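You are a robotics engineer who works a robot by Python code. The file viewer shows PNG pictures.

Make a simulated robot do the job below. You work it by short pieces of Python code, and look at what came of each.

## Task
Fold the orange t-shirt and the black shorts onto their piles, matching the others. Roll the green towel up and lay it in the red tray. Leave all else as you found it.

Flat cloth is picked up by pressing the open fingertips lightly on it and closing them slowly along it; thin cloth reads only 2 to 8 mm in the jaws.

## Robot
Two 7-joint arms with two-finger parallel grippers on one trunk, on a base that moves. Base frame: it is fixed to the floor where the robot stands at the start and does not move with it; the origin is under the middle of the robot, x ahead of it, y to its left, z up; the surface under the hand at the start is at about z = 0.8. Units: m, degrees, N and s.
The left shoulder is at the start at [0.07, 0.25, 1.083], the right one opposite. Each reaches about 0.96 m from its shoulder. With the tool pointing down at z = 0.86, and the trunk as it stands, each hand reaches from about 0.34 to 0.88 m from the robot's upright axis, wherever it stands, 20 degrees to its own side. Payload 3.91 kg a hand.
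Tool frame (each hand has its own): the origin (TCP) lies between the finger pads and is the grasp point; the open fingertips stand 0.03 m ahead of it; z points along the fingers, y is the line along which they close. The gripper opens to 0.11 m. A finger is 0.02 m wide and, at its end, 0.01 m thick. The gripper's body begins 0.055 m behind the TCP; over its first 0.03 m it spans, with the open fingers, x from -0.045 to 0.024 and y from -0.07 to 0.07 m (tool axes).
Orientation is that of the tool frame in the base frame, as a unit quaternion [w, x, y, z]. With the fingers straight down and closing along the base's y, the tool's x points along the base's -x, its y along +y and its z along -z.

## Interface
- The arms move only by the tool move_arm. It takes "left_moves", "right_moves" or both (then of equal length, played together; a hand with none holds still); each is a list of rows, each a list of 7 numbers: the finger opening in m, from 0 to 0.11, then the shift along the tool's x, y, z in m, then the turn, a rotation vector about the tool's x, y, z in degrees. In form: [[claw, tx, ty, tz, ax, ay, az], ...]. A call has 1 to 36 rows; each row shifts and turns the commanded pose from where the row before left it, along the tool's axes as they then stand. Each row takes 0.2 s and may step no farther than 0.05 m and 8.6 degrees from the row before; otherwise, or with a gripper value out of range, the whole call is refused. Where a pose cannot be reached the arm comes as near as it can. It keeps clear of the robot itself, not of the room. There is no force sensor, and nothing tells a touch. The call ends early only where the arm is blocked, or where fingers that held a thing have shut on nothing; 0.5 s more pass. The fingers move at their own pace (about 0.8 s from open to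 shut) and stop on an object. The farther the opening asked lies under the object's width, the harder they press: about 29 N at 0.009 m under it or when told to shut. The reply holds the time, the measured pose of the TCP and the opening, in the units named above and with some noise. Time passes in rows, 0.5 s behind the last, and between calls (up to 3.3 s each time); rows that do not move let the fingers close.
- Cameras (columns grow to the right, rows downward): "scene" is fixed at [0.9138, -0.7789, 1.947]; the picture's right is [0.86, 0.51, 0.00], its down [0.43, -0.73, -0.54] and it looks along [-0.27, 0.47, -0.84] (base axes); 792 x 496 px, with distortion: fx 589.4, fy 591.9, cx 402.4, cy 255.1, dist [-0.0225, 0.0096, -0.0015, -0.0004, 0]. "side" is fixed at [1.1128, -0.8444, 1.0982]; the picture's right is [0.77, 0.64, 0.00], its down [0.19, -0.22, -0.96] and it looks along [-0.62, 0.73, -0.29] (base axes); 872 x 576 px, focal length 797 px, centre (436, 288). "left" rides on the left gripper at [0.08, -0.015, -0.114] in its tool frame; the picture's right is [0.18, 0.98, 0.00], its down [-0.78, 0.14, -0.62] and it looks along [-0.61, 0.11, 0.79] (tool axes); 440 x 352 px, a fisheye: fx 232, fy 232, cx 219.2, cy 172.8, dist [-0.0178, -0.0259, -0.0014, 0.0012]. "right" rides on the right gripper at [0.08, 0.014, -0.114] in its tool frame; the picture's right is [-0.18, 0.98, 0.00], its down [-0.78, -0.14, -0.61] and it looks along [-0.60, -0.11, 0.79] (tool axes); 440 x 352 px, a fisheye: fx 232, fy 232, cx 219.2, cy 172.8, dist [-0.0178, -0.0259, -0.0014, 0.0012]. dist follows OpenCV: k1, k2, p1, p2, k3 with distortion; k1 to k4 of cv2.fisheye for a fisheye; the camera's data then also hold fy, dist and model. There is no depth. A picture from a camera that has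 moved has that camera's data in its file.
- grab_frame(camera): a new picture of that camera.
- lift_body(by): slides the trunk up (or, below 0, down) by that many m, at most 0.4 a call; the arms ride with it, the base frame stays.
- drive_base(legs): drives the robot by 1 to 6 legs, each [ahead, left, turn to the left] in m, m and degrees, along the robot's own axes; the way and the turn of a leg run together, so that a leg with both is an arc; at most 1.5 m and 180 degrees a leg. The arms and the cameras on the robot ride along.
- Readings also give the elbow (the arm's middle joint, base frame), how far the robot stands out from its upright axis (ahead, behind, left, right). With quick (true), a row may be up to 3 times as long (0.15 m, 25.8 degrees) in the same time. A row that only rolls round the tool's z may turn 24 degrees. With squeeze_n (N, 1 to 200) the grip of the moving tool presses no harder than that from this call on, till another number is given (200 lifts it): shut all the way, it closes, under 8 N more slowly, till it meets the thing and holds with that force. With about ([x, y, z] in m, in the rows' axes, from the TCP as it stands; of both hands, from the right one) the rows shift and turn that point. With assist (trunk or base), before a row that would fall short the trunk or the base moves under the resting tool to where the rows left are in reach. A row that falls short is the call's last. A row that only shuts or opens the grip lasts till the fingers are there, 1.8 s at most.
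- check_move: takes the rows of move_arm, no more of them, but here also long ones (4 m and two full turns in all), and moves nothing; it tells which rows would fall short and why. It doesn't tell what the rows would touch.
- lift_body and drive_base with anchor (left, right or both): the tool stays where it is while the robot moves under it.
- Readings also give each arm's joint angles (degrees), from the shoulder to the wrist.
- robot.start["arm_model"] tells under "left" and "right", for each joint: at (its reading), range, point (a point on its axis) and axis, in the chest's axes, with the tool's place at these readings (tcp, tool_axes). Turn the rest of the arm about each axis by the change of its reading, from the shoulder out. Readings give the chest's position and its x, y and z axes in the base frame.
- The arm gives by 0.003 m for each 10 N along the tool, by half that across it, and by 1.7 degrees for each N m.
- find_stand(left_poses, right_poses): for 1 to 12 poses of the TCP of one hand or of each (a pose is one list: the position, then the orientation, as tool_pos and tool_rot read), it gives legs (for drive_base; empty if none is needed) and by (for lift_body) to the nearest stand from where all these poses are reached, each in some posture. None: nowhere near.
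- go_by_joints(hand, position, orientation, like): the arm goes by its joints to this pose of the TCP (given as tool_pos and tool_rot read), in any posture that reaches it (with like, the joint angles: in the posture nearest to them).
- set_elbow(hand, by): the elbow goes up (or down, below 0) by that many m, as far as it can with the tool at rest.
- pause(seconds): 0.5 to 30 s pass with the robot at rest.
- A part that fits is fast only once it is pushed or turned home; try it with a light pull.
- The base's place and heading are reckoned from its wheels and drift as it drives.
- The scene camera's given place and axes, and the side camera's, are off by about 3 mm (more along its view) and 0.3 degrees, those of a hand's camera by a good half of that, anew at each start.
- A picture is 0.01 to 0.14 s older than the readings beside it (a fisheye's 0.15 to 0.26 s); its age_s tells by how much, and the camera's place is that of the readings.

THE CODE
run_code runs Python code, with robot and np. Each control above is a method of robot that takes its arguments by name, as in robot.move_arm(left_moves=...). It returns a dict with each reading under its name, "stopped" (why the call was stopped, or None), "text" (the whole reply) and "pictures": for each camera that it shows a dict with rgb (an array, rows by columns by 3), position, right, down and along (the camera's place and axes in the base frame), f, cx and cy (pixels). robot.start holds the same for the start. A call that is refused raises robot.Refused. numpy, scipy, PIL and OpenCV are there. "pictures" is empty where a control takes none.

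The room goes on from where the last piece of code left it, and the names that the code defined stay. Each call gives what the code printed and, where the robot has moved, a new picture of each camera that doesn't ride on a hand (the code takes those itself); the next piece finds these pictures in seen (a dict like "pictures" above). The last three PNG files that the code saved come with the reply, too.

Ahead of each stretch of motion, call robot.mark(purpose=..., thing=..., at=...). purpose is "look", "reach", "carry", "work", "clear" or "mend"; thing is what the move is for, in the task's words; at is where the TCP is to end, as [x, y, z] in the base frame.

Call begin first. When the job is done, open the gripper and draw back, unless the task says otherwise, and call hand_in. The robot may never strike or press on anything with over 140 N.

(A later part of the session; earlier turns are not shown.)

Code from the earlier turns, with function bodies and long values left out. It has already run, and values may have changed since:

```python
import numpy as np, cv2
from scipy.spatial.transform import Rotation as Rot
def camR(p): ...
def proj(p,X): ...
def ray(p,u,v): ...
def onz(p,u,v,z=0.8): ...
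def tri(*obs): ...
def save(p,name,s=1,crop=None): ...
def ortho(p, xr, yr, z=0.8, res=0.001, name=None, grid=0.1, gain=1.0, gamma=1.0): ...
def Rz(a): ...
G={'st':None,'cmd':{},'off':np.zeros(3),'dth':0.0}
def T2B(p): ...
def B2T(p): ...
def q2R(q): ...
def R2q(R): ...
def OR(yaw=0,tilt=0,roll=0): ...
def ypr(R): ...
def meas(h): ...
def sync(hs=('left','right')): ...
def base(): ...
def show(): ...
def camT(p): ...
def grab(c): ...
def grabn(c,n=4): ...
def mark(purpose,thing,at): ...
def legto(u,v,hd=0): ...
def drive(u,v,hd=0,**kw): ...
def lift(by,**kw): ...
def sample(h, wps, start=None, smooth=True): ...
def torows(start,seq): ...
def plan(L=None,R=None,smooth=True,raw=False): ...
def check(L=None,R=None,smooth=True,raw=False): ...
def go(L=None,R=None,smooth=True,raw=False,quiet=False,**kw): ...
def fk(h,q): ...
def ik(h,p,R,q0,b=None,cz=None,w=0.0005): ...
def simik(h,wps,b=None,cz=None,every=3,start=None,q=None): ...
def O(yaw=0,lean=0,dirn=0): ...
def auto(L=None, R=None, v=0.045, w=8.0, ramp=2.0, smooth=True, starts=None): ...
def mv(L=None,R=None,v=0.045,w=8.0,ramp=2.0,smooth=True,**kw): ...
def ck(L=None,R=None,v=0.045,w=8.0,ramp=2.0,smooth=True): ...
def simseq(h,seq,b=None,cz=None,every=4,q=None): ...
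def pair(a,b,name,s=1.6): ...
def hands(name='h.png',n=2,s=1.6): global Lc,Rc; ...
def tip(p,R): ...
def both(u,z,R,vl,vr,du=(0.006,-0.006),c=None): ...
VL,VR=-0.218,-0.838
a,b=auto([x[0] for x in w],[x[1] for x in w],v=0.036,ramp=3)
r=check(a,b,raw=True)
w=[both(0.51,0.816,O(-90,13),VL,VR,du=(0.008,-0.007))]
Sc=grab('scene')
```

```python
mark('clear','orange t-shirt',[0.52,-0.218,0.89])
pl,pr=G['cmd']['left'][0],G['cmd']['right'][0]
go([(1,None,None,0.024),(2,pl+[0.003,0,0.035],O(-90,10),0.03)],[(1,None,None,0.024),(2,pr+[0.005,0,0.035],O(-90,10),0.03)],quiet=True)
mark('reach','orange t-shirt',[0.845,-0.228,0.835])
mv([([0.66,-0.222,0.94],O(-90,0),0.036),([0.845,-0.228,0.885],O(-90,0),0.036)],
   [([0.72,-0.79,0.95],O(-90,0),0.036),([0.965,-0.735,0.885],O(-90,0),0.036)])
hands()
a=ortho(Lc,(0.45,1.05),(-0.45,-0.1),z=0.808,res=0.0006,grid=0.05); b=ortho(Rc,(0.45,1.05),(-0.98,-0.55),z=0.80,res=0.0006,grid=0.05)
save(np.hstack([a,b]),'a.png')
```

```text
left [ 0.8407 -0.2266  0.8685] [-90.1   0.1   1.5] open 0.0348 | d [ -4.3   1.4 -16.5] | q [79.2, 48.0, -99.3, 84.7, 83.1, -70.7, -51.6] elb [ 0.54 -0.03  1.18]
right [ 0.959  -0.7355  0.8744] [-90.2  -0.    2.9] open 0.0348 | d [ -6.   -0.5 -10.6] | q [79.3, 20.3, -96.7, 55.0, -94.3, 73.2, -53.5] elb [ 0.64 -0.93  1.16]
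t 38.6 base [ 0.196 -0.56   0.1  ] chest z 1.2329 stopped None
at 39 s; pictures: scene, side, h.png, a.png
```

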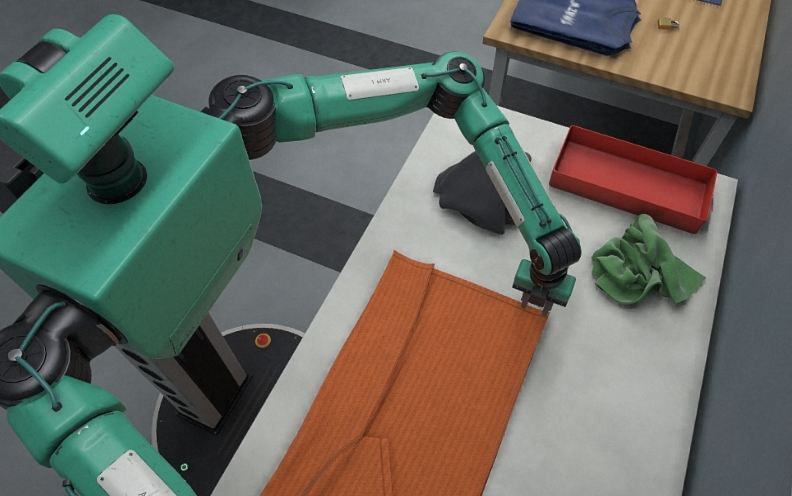

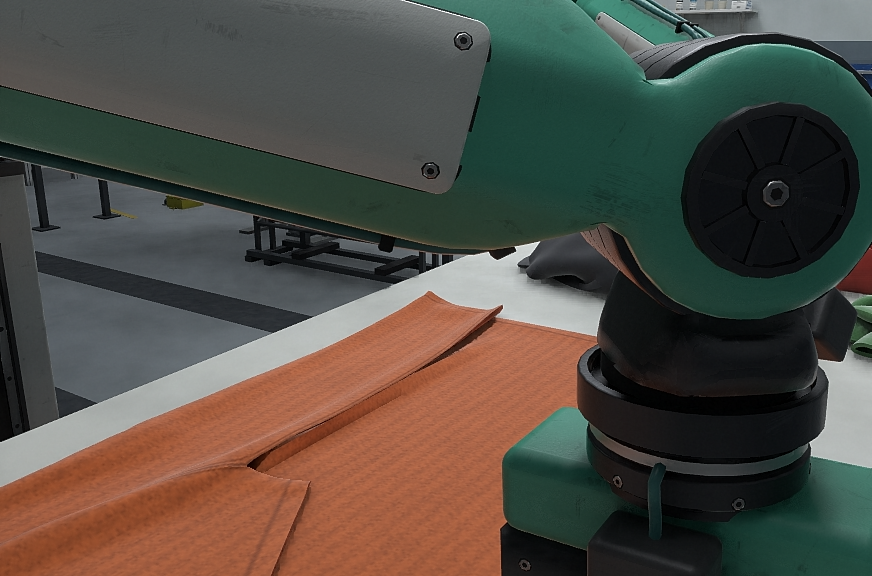

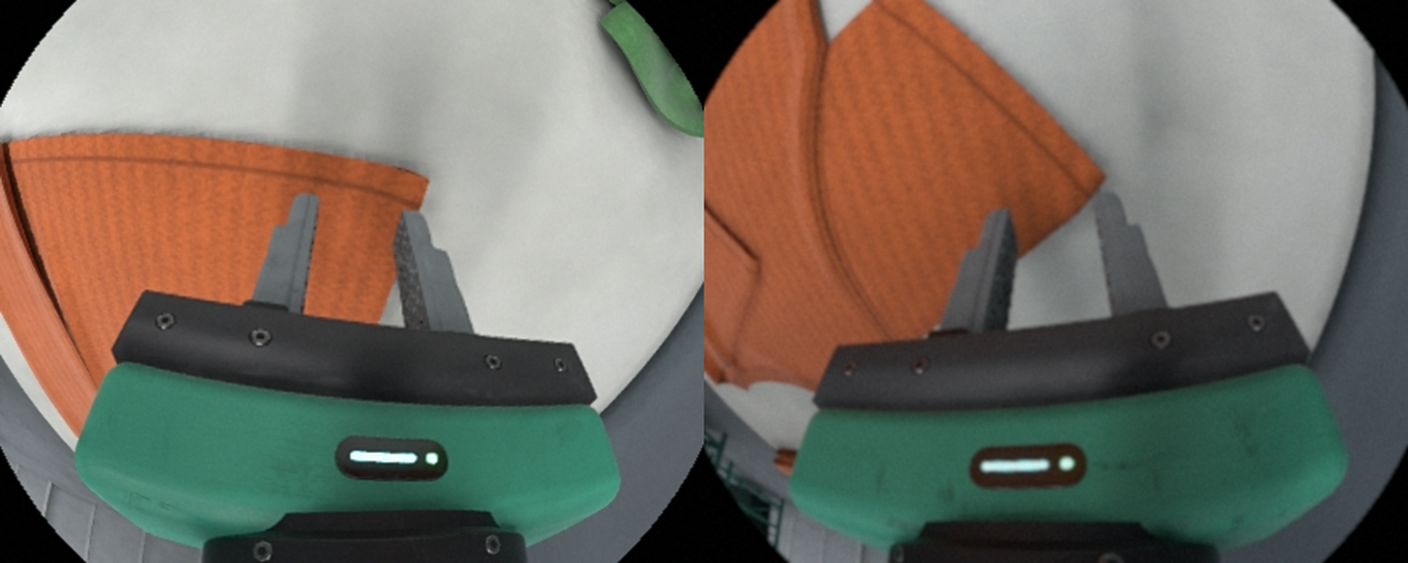

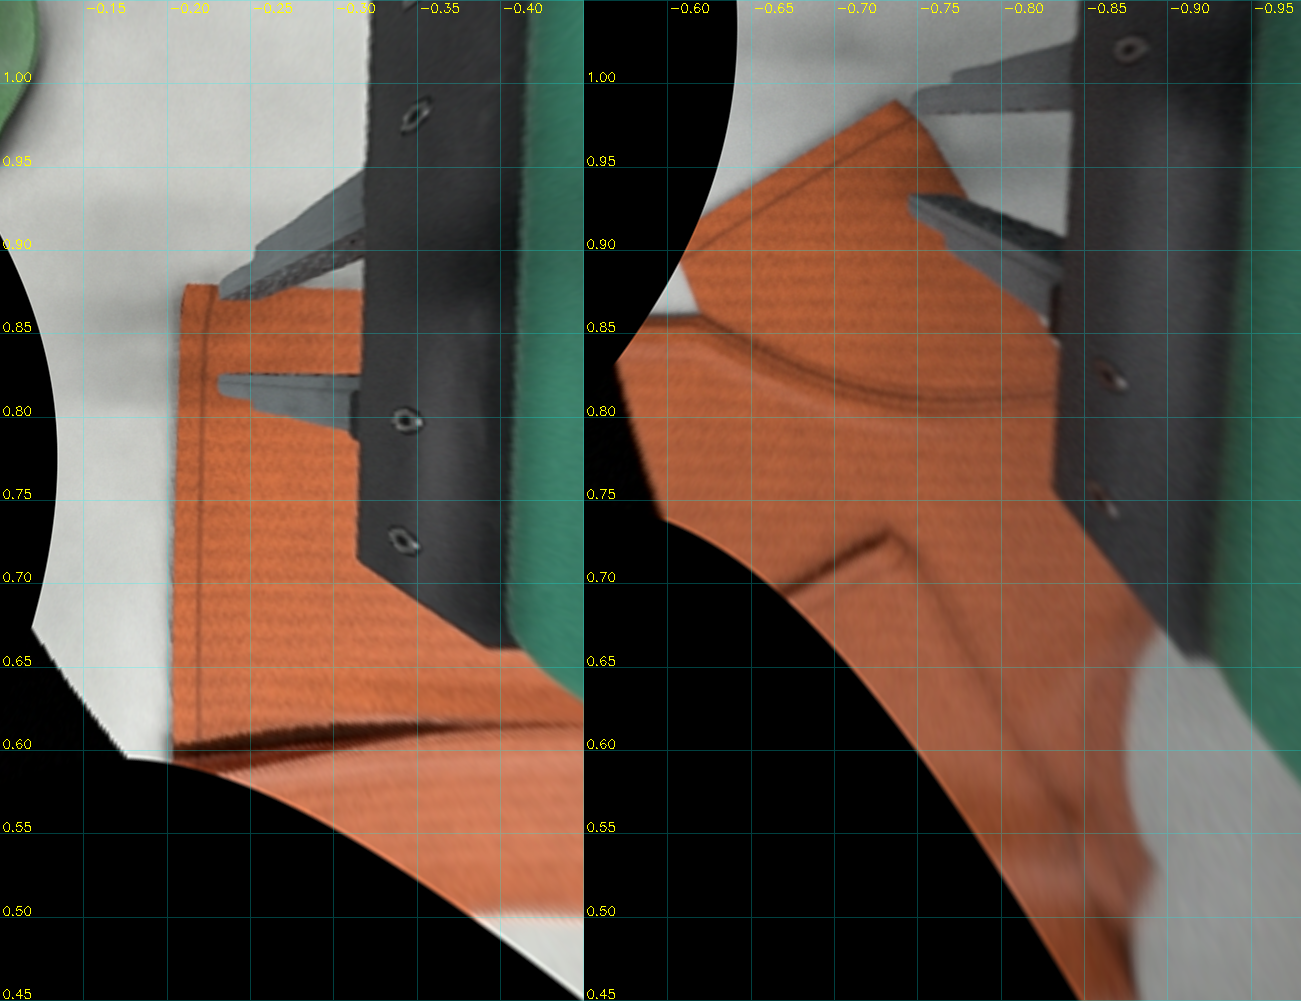

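```python
_go=go
def go(L=None,R=None,smooth=True,raw=False,quiet=False,contact=False,**kw):
    ok=_go(L,R,smooth,raw,quiet,**kw)
    t=G['st']['text']; extra=[l for l in t.split('\n') if l.split(':')[0] not in ('time_s','left_tool_pos','left_tool_rot','left_opening','left_joint angles','left_elbow','right_tool_pos','right_tool_rot','right_opening','right_joint angles','right_elbow','trunk travel left (down, up)','robot x, y, heading','stands out','chest position','chest axes')]
    if extra: print('TEXT:',extra)
    bad=False
    for h,x in (('left',L),('right',R)):
        if x is None: continue
        p,Rm,o=meas(h); c=G['cmd'][h]
        if (np.linalg.norm(p-c[0])>(0.014 if contact else 0.006)) or np.degrees(Rot.from_matrix(Rm.T@c[1]).magnitude())>2.0:
            print('DEVIATION',h,(p-c[0]).round(4)); bad=True
    if bad: sync([h for h,x in (('left',L),('right',R)) if x is not None])
    return ok and not bad
sync()
ok=go([(3,[0.8495,-0.229,0.842],O(-90)),(2,[0.8495,-0.229,0.833])],[(3,[0.958,-0.731,0.834],O(-90)),(2,[0.958,-0.731,0.825])],contact=True)
hands()
```

```text
left [ 0.8501 -0.229   0.8364] [-90.1  -0.1   0.2] open 0.0348 | d [0.6 0.  3.4] | q [77.3, 44.5, -100.8, 78.9, 84.1, -68.8, -53.9] elb [ 0.56 -0.04  1.16]
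right [ 0.9592 -0.7309  0.8304] [-89.8   0.2   0.2] open 0.0348 | d [1.2 0.1 5.4] | q [75.5, 15.9, -96.7, 46.2, -93.2, 72.5, -58.5] elb [ 0.64 -0.9   1.13]
t 40.0 base [ 0.196 -0.56   0.1  ] chest z 1.2329 stopped None
TEXT: ["left joints allow a turn about the tool's z of: [110.0, -230.0]", "right joints allow a turn about the tool's z of: [230.0, -110.0]"]
at 40 s; pictures: scene, side, h.png
```

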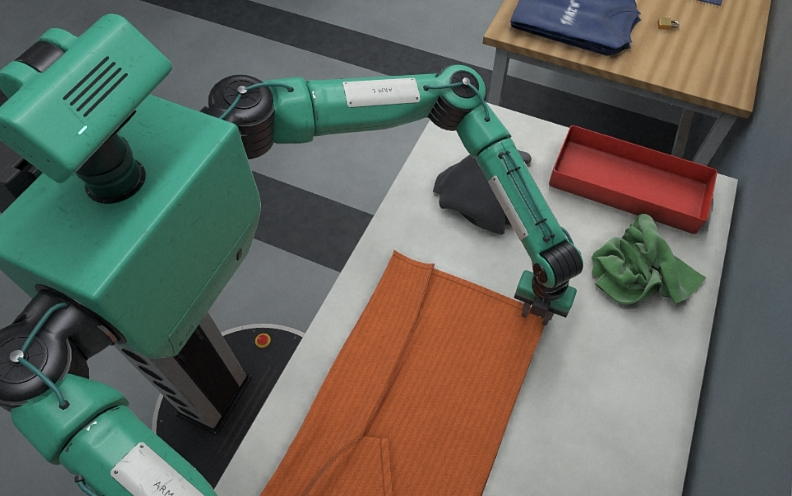

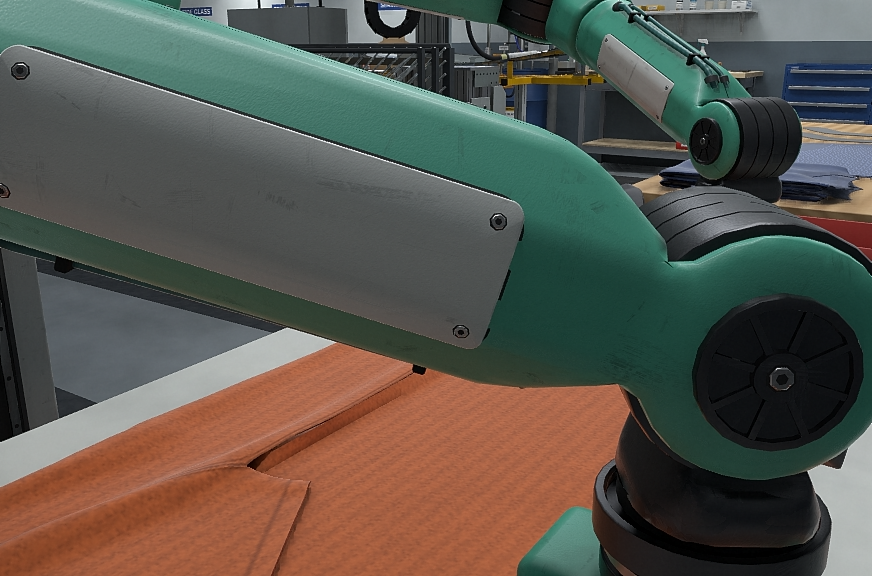

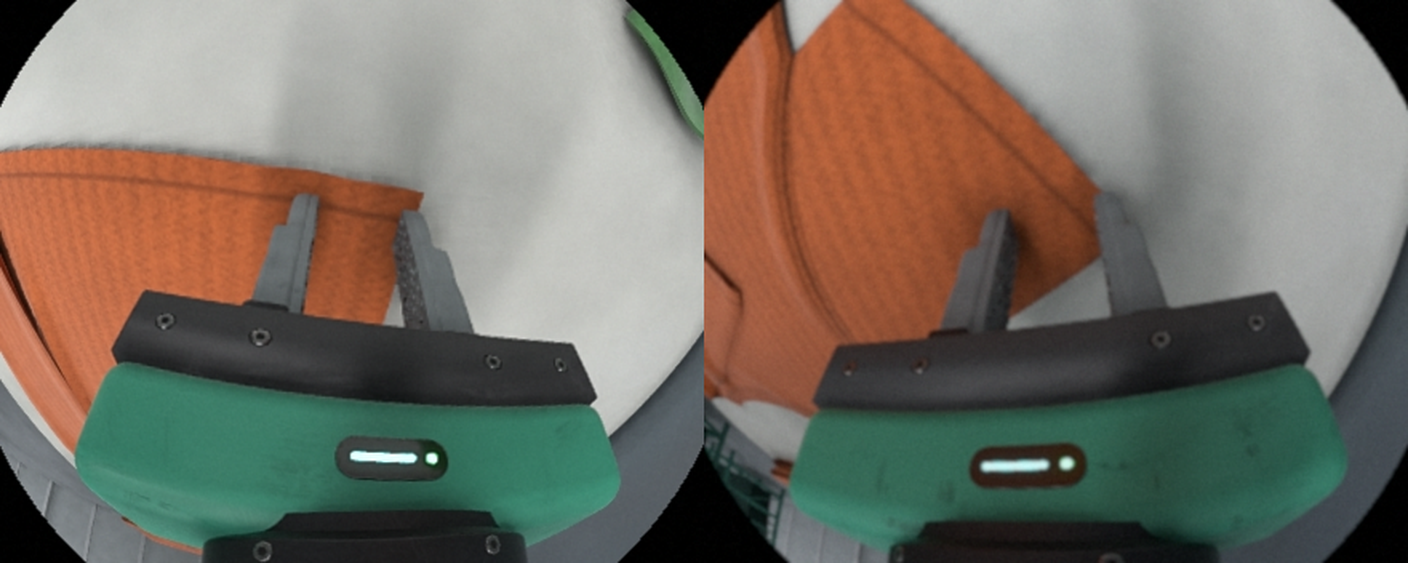

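```python
def pinch_wps(h,shift,n=5):
    p,R,c=G['cmd'][h]; s=np.array(shift,float); f=(c-0.013)/max(c-0.005,1e-3)
    return [(n,p+s*f,None,0.013),(1,p+s,None,0.0),(1,None,None,0.0)]
mark('work','orange t-shirt',[0.83,-0.229,0.86])
go(pinch_wps('left',[-0.015,0,0]),pinch_wps('right',[-0.015,0,0]),contact=True,smooth=False)
go([(3,[0.828,-0.229,0.865],O(-90,5))],[(3,[0.935,-0.731,0.885],O(-90,5))])
hands()
```

```text
left [ 0.8368 -0.2301  0.8363] [-90.1  -0.3   0.5] open 0.0034 | d [ 2.3 -1.1  3.3] | q [77.2, 46.1, -101.0, 82.3, 82.7, -68.6, -51.8] elb [ 0.55 -0.03  1.16]
right [ 0.9458 -0.7305  0.8306] [-89.8   0.    0.6] open 0.0041 | d [2.8 0.5 5.6] | q [75.8, 18.6, -97.2, 52.2, -94.3, 71.8, -54.9] elb [ 0.64 -0.92  1.14]
t 41.4 base [ 0.196 -0.56   0.1  ] chest z 1.2325 stopped None
TEXT: ["left joints allow a turn about the tool's z of: [120.0, -220.0]", "right joints allow a turn about the tool's z of: [230.0, -110.0]"]
left [ 0.829  -0.2294  0.8654] [-89.9  -0.1   4.9] open 0.0031 | d [ 1.  -0.4  0.4] | q [79.1, 50.2, -100.2, 89.6, 79.0, -67.7, -47.5] elb [ 0.53 -0.02  1.18]
right [ 0.9354 -0.7312  0.8841] [-89.7   0.1   5.2] open 0.0022 | d [ 0.4 -0.2 -0.9] | q [81.0, 24.4, -98.7, 65.5, -96.3, 71.3, -47.1] elb [ 0.63 -0.96  1.17]
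t 43.1 base [ 0.196 -0.56   0.1  ] chest z 1.2325 stopped None
TEXT: ["left joints allow a turn about the tool's z of: [120.0, -220.0]", "right joints allow a turn about the tool's z of: [220.0, -120.0]"]
at 43 s; pictures: scene, side, h.png
```

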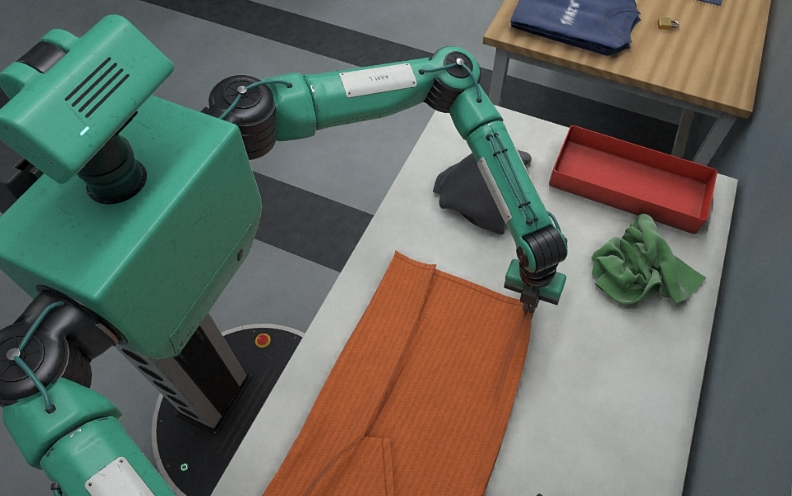

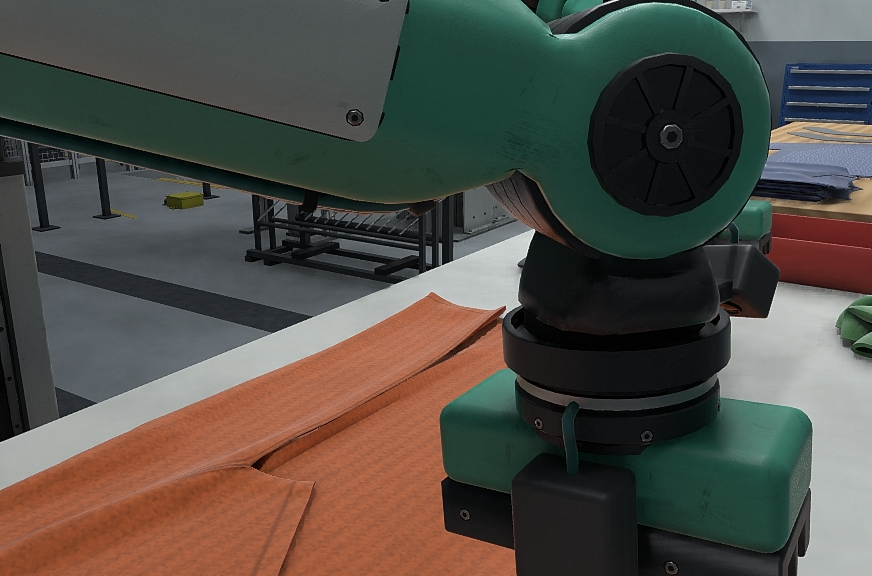

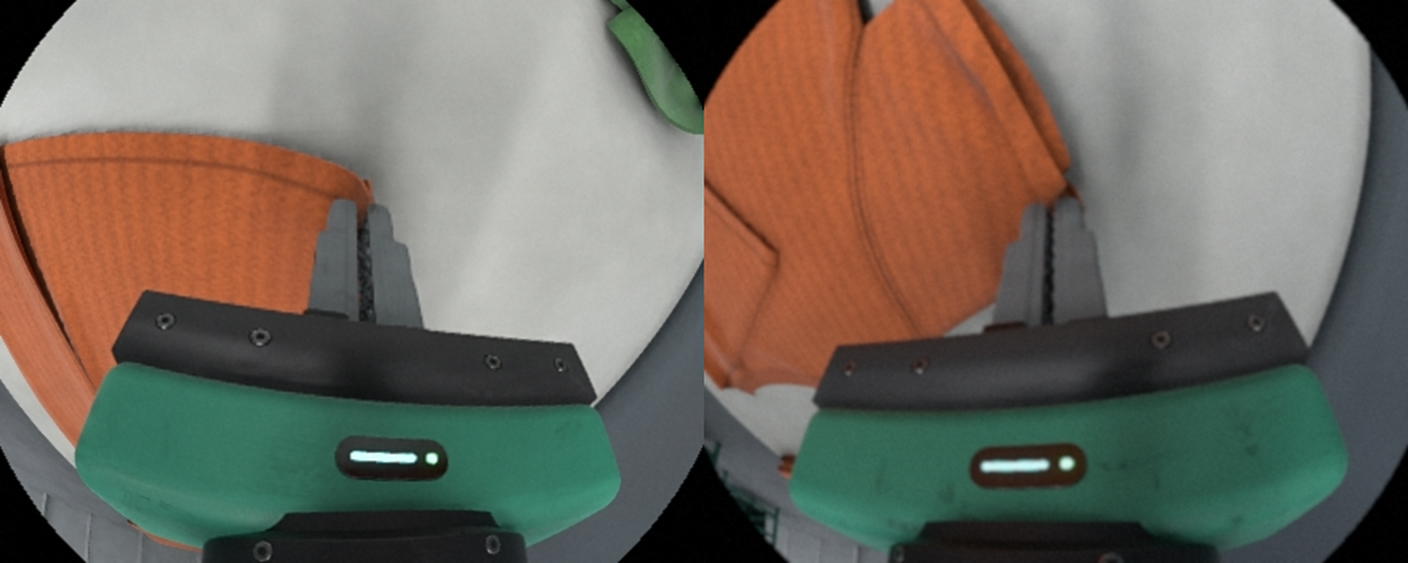

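```python
import re
_go2=go
def W(u,v,z,R,c=None): return (tip([u,v,z],R),R,c)
Lw=[W(0.803,-0.229,0.875,O(-90,15)),W(0.762,-0.229,0.872,O(-90,28)),W(0.722,-0.229,0.832,O(-90,38))]
Rw=[W(0.865,-0.731,0.935,O(-90,14)),W(0.72,-0.731,0.94,O(-90,22)),W(0.582,-0.731,0.828,O(-90,25))]
a,b=auto(Lw,Rw,v=0.034,w=5,ramp=2)
r=check(a,b,raw=True)
if 'every row is in reach' in r['text']:
    mark('work','orange t-shirt',Rw[-1][0])
    go(a,b,raw=True); hands()
    Sc=grab('scene'); ortho(Sc,(0.4,1.0),(-1.0,0.0),z=0.81,res=0.001,name='a.png')
```

```text
left rows 15 max step 0.015 turn 3.3
right rows 15 max step 0.033 turn 3.0
every row is in reach
left [ 0.704  -0.2294  0.8561] [-89.9  -0.   38.4] open 0.0024 | d [ 0.4 -0.4  0.5] | q [66.2, 69.2, -103.5, 124.0, 18.6, -54.5, -6.2] elb [0.41 0.06 1.16]
right [ 0.5702 -0.7319  0.854 ] [-89.8   0.1  24.9] open 0.002 | d [ 0.9 -0.9 -1.2] | q [70.4, 46.2, -115.3, 138.6, -154.5, 82.0, 15.2] elb [ 0.54 -1.09  1.13]
t 46.6 base [ 0.196 -0.56   0.1  ] chest z 1.233 stopped None
TEXT: ["left joints allow a turn about the tool's z of: [190.0, -280.0]", "right joints allow a turn about the tool's z of: [190.0, -210.0]"]
at 47 s; pictures: scene, side, h.png, a.png
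```

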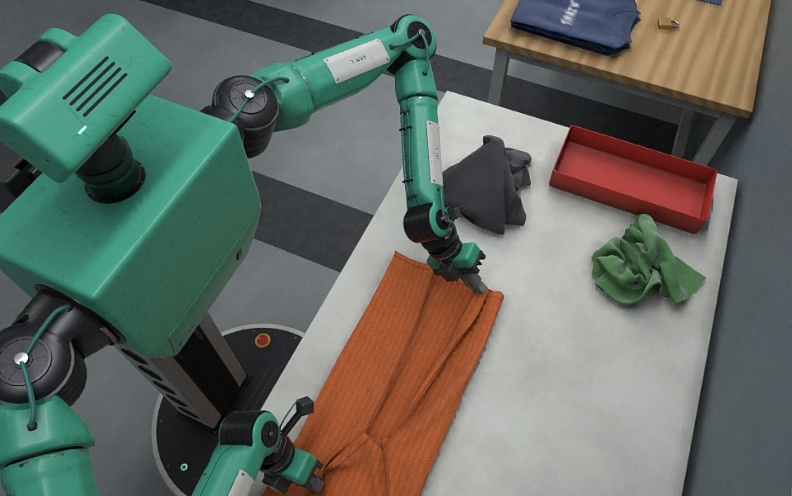

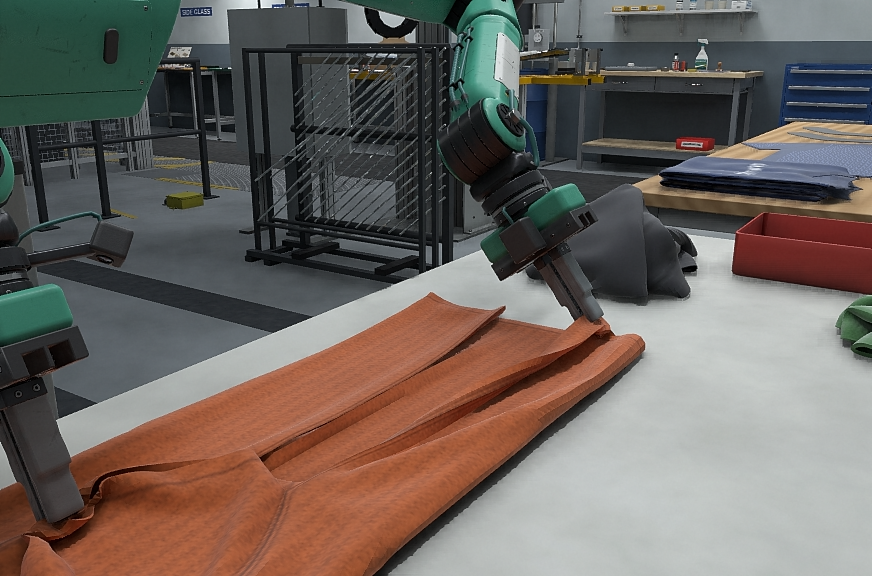

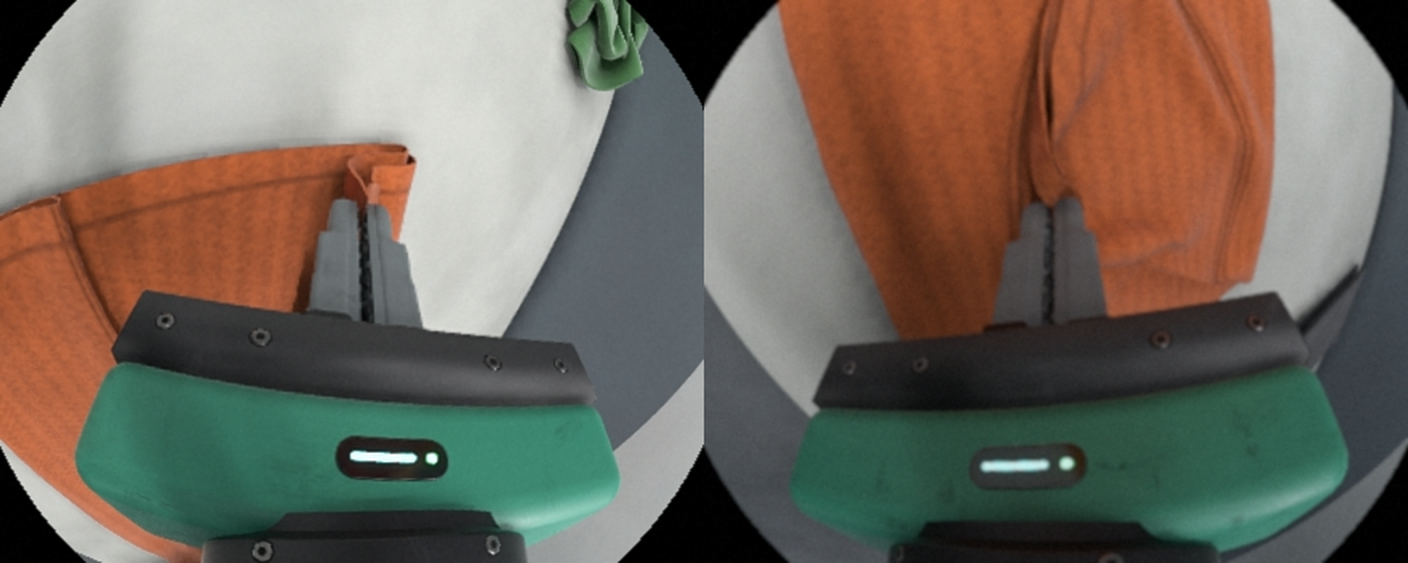

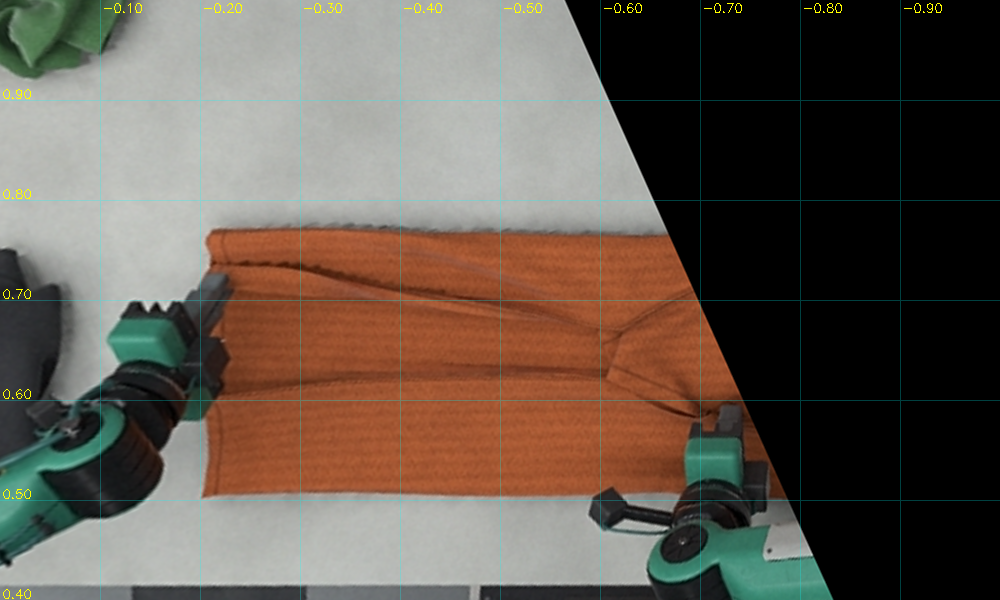

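```python
Lw=[W(0.697,-0.229,0.826,O(-90,50))]
Rw=[W(0.560,-0.733,0.826,O(-90,24))]
a,b=auto(Lw,Rw,v=0.012,w=4,ramp=1)
# release rows
a+=sample('left',[(2,tip([0.690,-0.229,0.829],O(-90,50)),None,0.018),(3,tip([0.655,-0.229,0.845],O(-90,45)),O(-90,45),0.02)],start=a[-1])
b+=sample('right',[(2,tip([0.554,-0.733,0.828],O(-90,22)),O(-90,22),0.018),(3,tip([0.522,-0.733,0.842],O(-90,10)),O(-90,10),0.02)],start=b[-1])
r=check(a,b,raw=True)
if 'every row is in reach' in r['text']:
    mark('work','orange t-shirt',a[-1][0])
    go(a,b,raw=True); hands()
    Sc=grab('scene'); ortho(Sc,(0.4,1.0),(-1.0,0.0),z=0.81,res=0.001,name='a.png')
```

```text
left rows 9 max step 0.016 turn 3.6
right rows 9 max step 0.013 turn 4.0
every row is in reach
left [ 0.6343 -0.2301  0.8668] [-89.8  -0.   45.1] open 0.0185 | d [ 0.5 -1.1  0.6] | q [57.2, 75.7, -103.4, 134.5, -1.2, -58.5, 3.9] elb [0.36 0.07 1.16]
right [ 0.5177 -0.7346  0.8701] [-89.7   0.   10. ] open 0.0184 | d [ 0.9 -1.6 -1.4] | q [72.6, 47.6, -113.1, 142.5, -136.3, 81.0, 12.6] elb [ 0.54 -1.09  1.14]
t 49.1 base [ 0.196 -0.56   0.1  ] chest z 1.2326 stopped None
TEXT: ["left joints allow a turn about the tool's z of: [190.0, -180.0]", "right joints allow a turn about the tool's z of: [210.0, -210.0]"]
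at 49 s; pictures: scene, side, h.png, a.png
```

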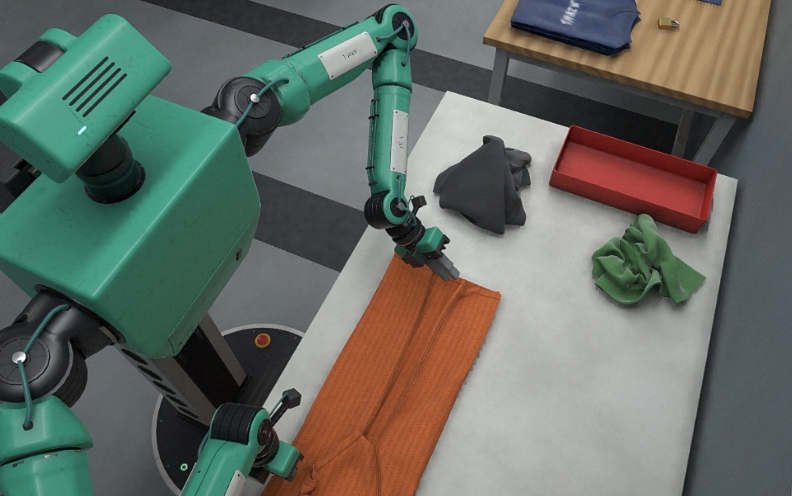

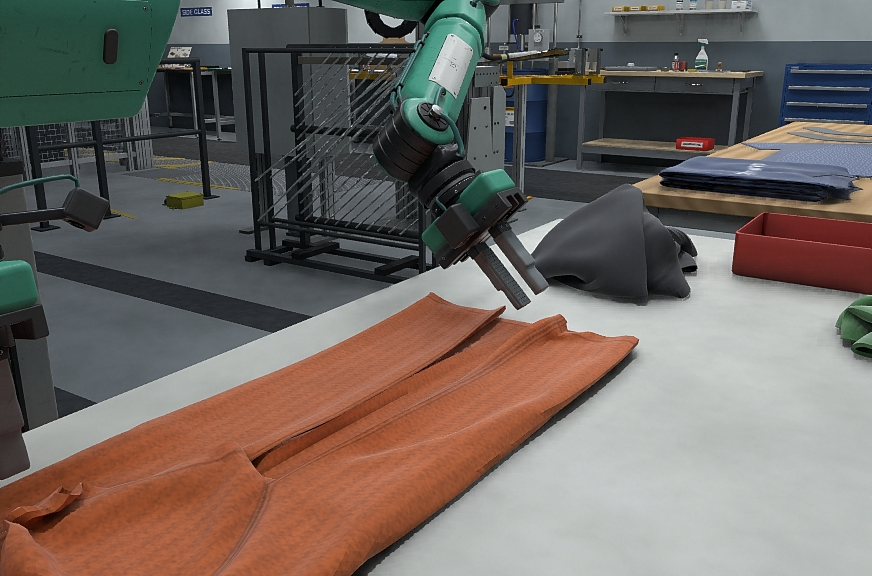

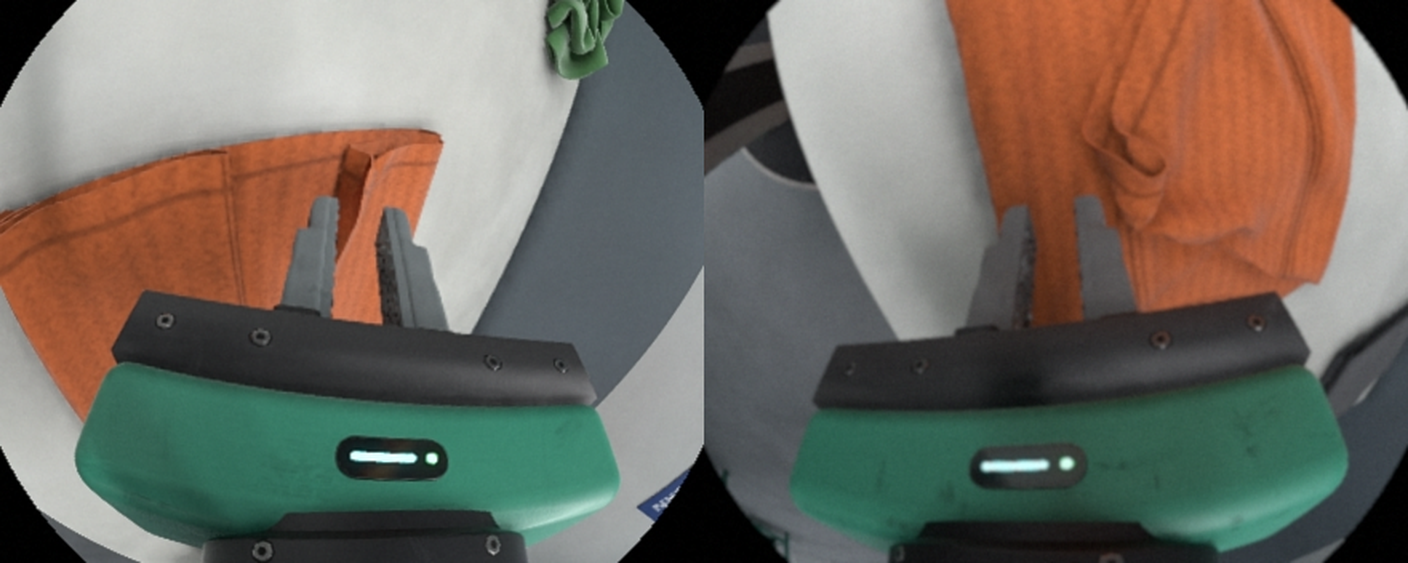

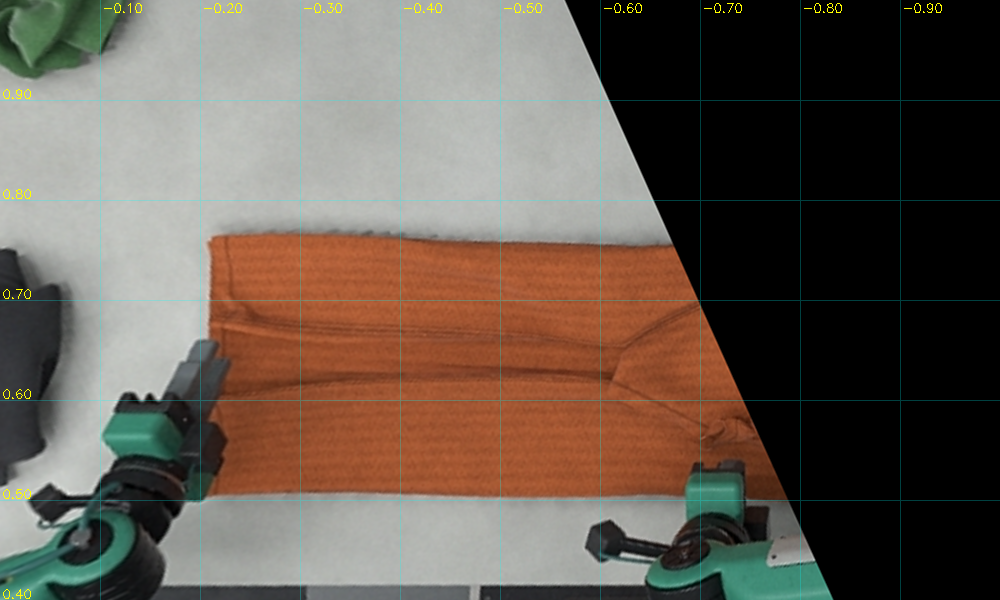

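```python
def extra():
    t=G['st']['text']
    return [l for l in t.split('\n') if l.split(':')[0] not in ('time_s','left_tool_pos','left_tool_rot','left_opening','left_joint angles','left_elbow','right_tool_pos','right_tool_rot','right_opening','right_joint angles','right_elbow','trunk travel left (down, up)','robot x, y, heading','stands out','chest position','chest axes') and 'joints allow a turn' not in l]
def go(L=None,R=None,smooth=True,raw=False,quiet=False,contact=False,**kw):
    ok=_go(L,R,smooth,raw,quiet,**kw)
    e=extra()
    if e: print('TEXT:',e)
    bad=False
    for h,x in (('left',L),('right',R)):
        if x is None: continue
        p,Rm,o=meas(h); c=G['cmd'][h]
        if (np.linalg.norm(p-c[0])>(0.014 if contact else 0.006)) or np.degrees(Rot.from_matrix(Rm.T@c[1]).magnitude())>2.0:
            print('DEVIATION',h,(p-c[0]).round(4)); bad=True
    if bad: sync([h for h,x in (('left',L),('right',R)) if x is not None])
    return ok and not bad
def ckgo(a,b,purpose,thing,at=None,**kw):
    import io,contextlib
    buf=io.StringIO()
    with contextlib.redirect_stdout(buf): r=check(a,b,raw=True)
    if 'every row is in reach' not in r['text']:
        print('NOT MOVED:',buf.getvalue()); return False
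    mark(purpose,thing,at if at is not None else (a or b)[-1][0])
    return go(a,b,raw=True,**kw)
Lw=[([0.70,-0.232,0.93],O(-135,15),0.035),([0.744,-0.238,0.885],O(-180),0.044)]
Rw=[([0.535,-0.50,0.93],O(-135,0),0.035),([0.523,-0.238,0.885],O(-180),0.044)]
a,b=auto(Lw,Rw)
ql=simseq('left',a); qr=simseq('right',b)
r=check(a,b,raw=True)
```

```text
left 4 [ 0.67 -0.23  0.91] q [  73.   75. -102.  132.   37.  -57.  -38.] err 0.000 0.0 elb [0.37 0.07 1.19]
left 8 [ 0.7  -0.23  0.93] q [  83.   67. -102.  121.   65.  -68.  -77.] err 0.000 0.0 elb [0.43 0.05 1.21]
left 12 [ 0.73 -0.24  0.91] q [  84.   61. -104.  110.   77.  -69. -113.] err 0.000 0.0 elb [0.47 0.03 1.21]
left 15 [ 0.74 -0.24  0.89] q [  83.   56. -105.  104.   81.  -71. -131.] err 0.000 0.0 elb [0.5  0.01 1.2 ]
right 4 [ 0.53 -0.63  0.91] q [  72.   29. -100.  135. -119.   91.   39.] err 0.000 0.0 elb [ 0.6  -0.99  1.12]
right 8 [ 0.53 -0.49  0.93] q [  69.    9.  -91.  118. -111.   96.   66.] err 0.000 0.0 elb [ 0.63 -0.85  1.09]
right 12 [ 0.53 -0.33  0.91] q [  64.  -14.  -90.   93. -115.   97.   90.] err 0.000 0.0 elb [ 0.61 -0.69  1.06]
right 14 [ 0.52 -0.25  0.89] q [  59.  -21.  -90.   82. -120.   93.   99.] err 0.014 3.8 elb [ 0.58 -0.65  1.05]
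right 15 [ 0.52 -0.24  0.88] q [  58.  -21.  -90.   81. -121.   90.  100.] err 0.022 6.1 elb [ 0.58 -0.65  1.04]
left rows 15 max step 0.017 turn 7.5
right rows 15 max step 0.042 turn 7.2
right hand would fall short: row 14, 15 (row 14: the arm would meet the robot's body; short by 0.032 m and 5.0 degrees; no clear posture reaches the last pose from here; it does with the base 0.0 m ahead and 0.1 to the left; with assist the robot looks for a place from which the rows are in reach)
at 49 s; pictures: scene, side
```

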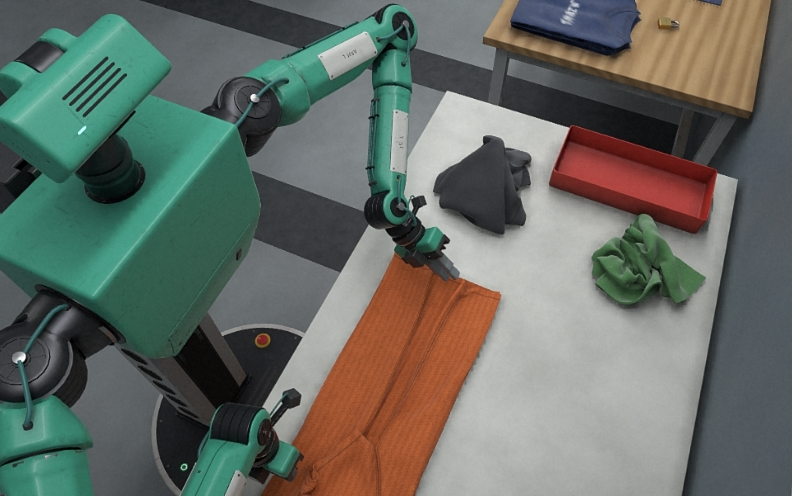

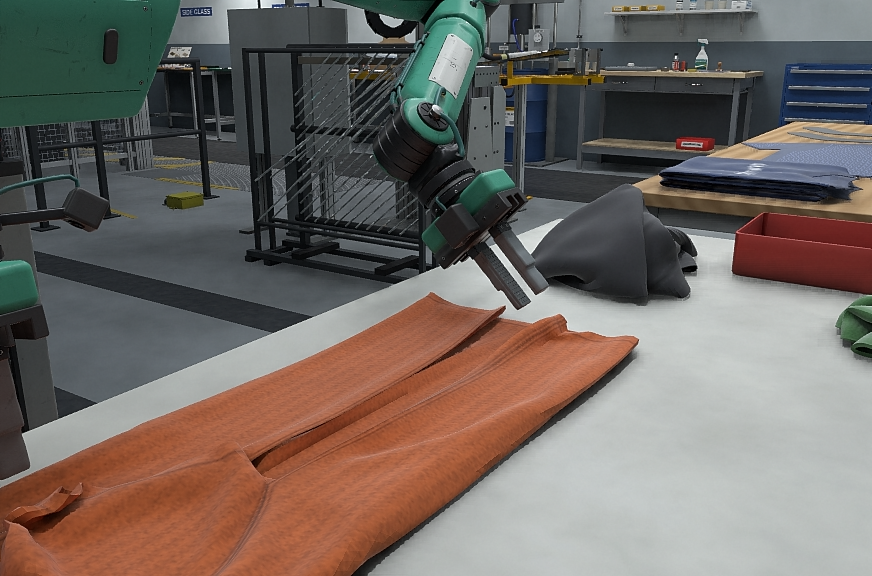

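```python
Lw=[([0.70,-0.232,0.91],O(-130,18),0.035),([0.744,-0.238,0.89],O(-180),0.044)]
Rw=[([0.53,-0.57,0.91],O(-130,0),0.035),([0.523,-0.378,0.89],O(-180),0.044)]
a,b=auto(Lw,Rw)
if ckgo(a,b,'reach','orange t-shirt',at=[0.744,-0.238,0.837]):
    drive(0.196,-0.42,0,anchor='left'); print(extra())
    hands()
    a=ortho(Lc,(0.45,0.85),(-0.40,-0.1),z=0.812,res=0.0005,grid=0.05); b=ortho(Rc,(0.45,0.85),(-0.40,-0.1),z=0.804,res=0.0005,grid=0.05)
    save(np.hstack([a,b]),'a.png')
```

```text
left [ 0.7447 -0.2388  0.8902] [ 1.798e+02 -0.000e+00 -1.000e-01] open 0.0425 | d [ 0.7 -0.8  0.2] | q [87.0, 56.1, -109.0, 104.7, 82.3, -69.7, -129.9] elb [0.5  0.01 1.21]
right [ 0.522  -0.3786  0.888 ] [-1.799e+02  1.000e-01  3.000e-01] open 0.0444 | d [-1.  -0.6 -2. ] | q [58.7, -7.6, -89.9, 101.0, -120.0, 99.8, 105.9] elb [ 0.6  -0.74  1.03]
t 52.7 base [ 0.196 -0.56   0.1  ] chest z 1.2324 stopped None
left [ 0.7445 -0.2381  0.8906] [ 1.798e+02 -1.000e-01 -1.000e-01] open 0.0425 | d [0. 0. 0.] | q [86.0, 39.9, -107.9, 104.7, 81.2, -71.1, -113.4] elb [0.58 0.07 1.21]
right [ 0.5219 -0.2387  0.8881] [-1.799e+02  1.000e-01  2.000e-01] open 0.0444 | d [0. 0. 0.] | q [58.6, -7.6, -90.1, 100.9, -120.2, 99.6, 105.8] elb [ 0.6  -0.6   1.03]
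t 56.2 base [ 0.202 -0.422  0.1  ] chest z 1.2338 stopped None
[]
at 56 s; pictures: scene, side, h.png, a.png
```

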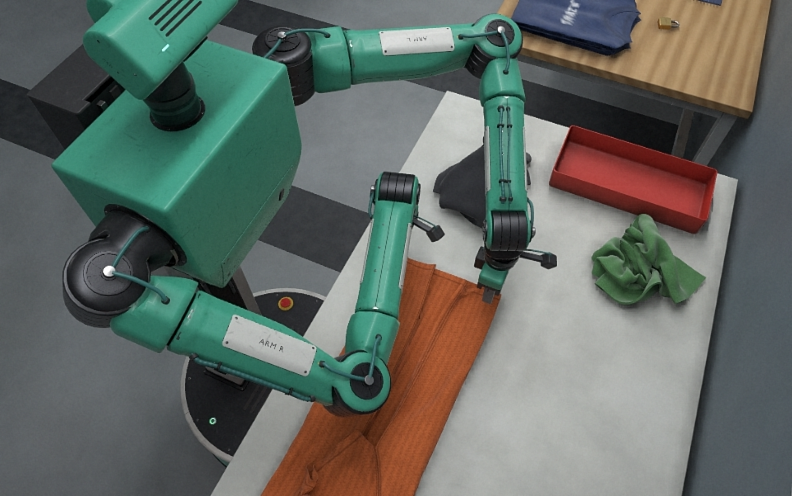

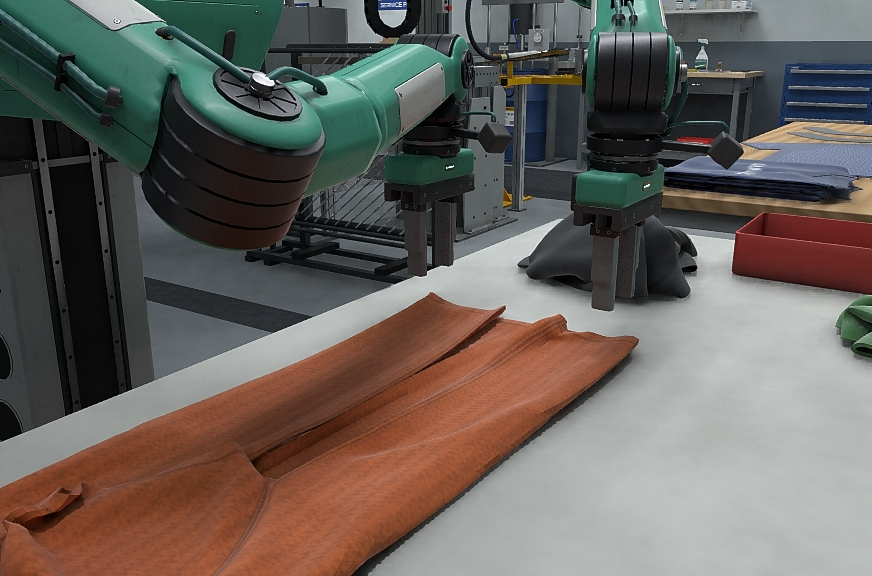

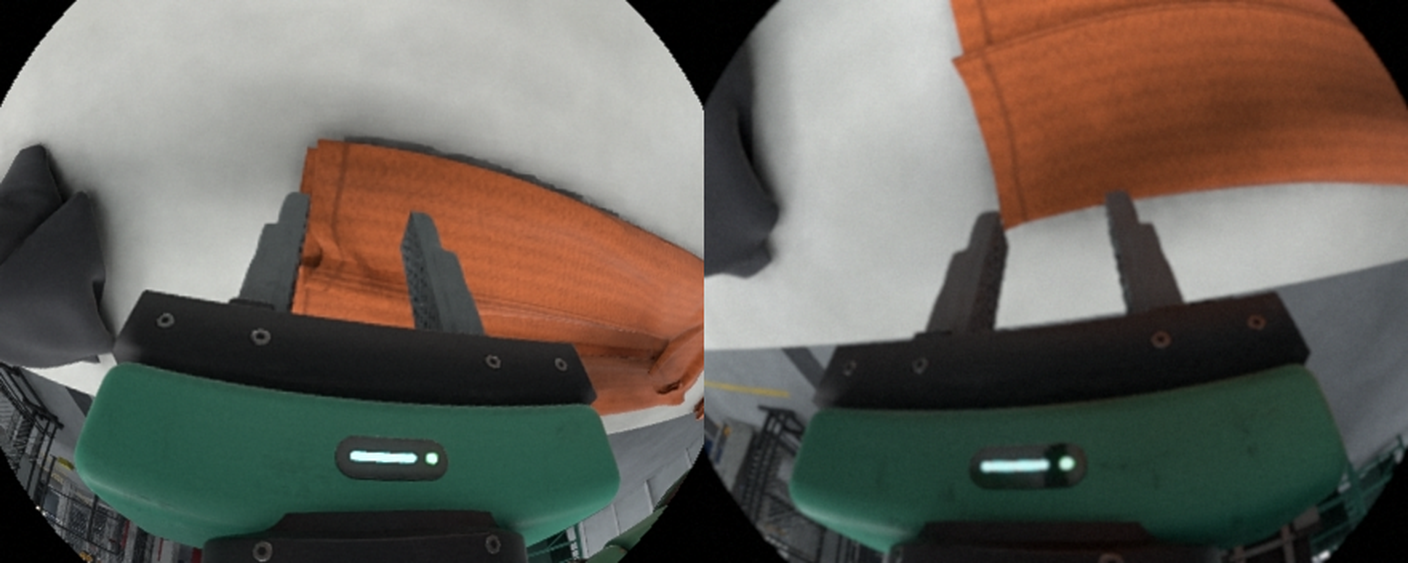

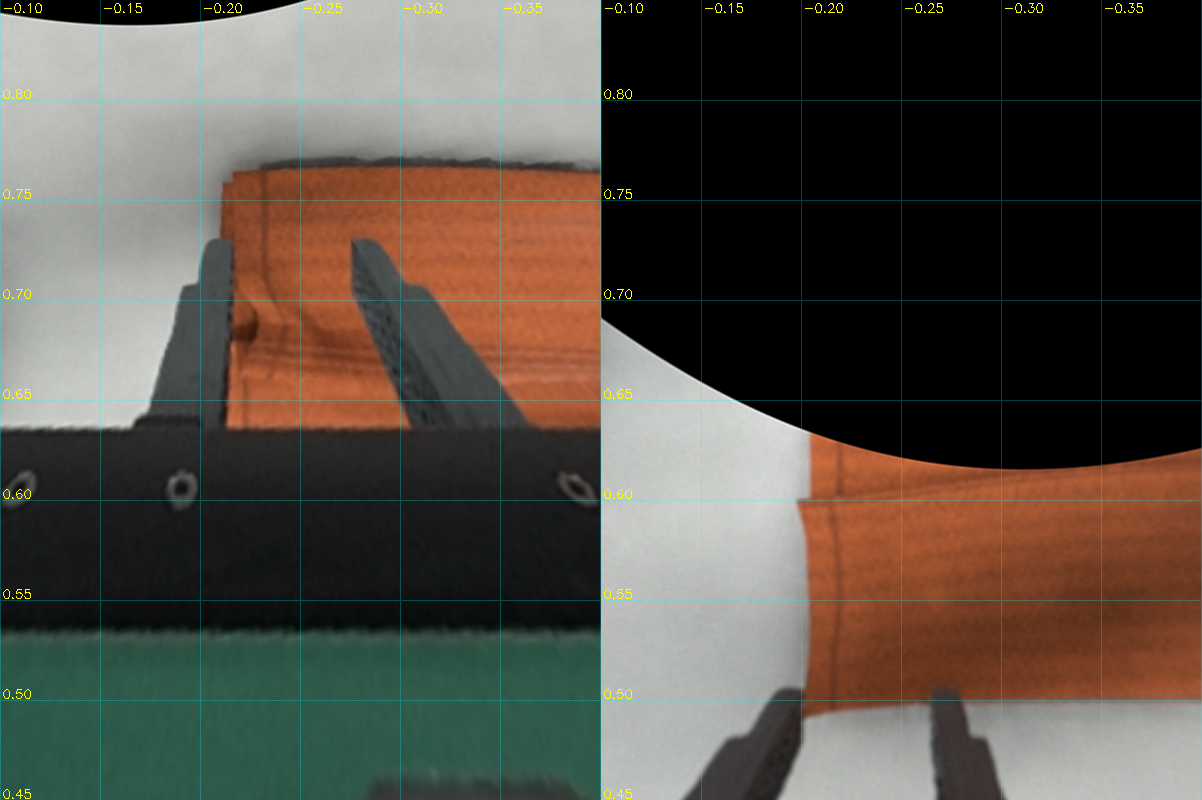

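```python
G['cmd']['left'][2]=0.044; G['cmd']['right'][2]=0.044
ok=go([(3,[0.742,-0.249,0.846],O(-180)),(2,[0.742,-0.249,0.8345])],[(3,[0.525,-0.237,0.842],O(-180)),(2,[0.525,-0.237,0.829])],contact=True)
def press(h): return meas(h)[0][2]-G['cmd'][h][0][2]
print(press('left'),press('right'))
hands()
```

```text
left [ 0.7414 -0.2497  0.838 ] [179.9  -0.2  -0.2] open 0.0427 | d [-0.6 -0.7  3.5] | q [80.8, 37.0, -109.2, 100.9, 76.8, -67.6, -112.3] elb [0.59 0.06 1.18]
right [ 0.5254 -0.2372  0.8353] [-179.9   -0.    -0.3] open 0.044 | d [ 0.4 -0.2  6.3] | q [55.6, -6.8, -94.0, 96.4, -124.1, 93.8, 103.1] elb [ 0.59 -0.6   1.01]
t 57.6 base [ 0.202 -0.423  0.1  ] chest z 1.2344 stopped None
0.0034999999999999476 0.006300000000000083
at 58 s; pictures: scene, side, h.png
```

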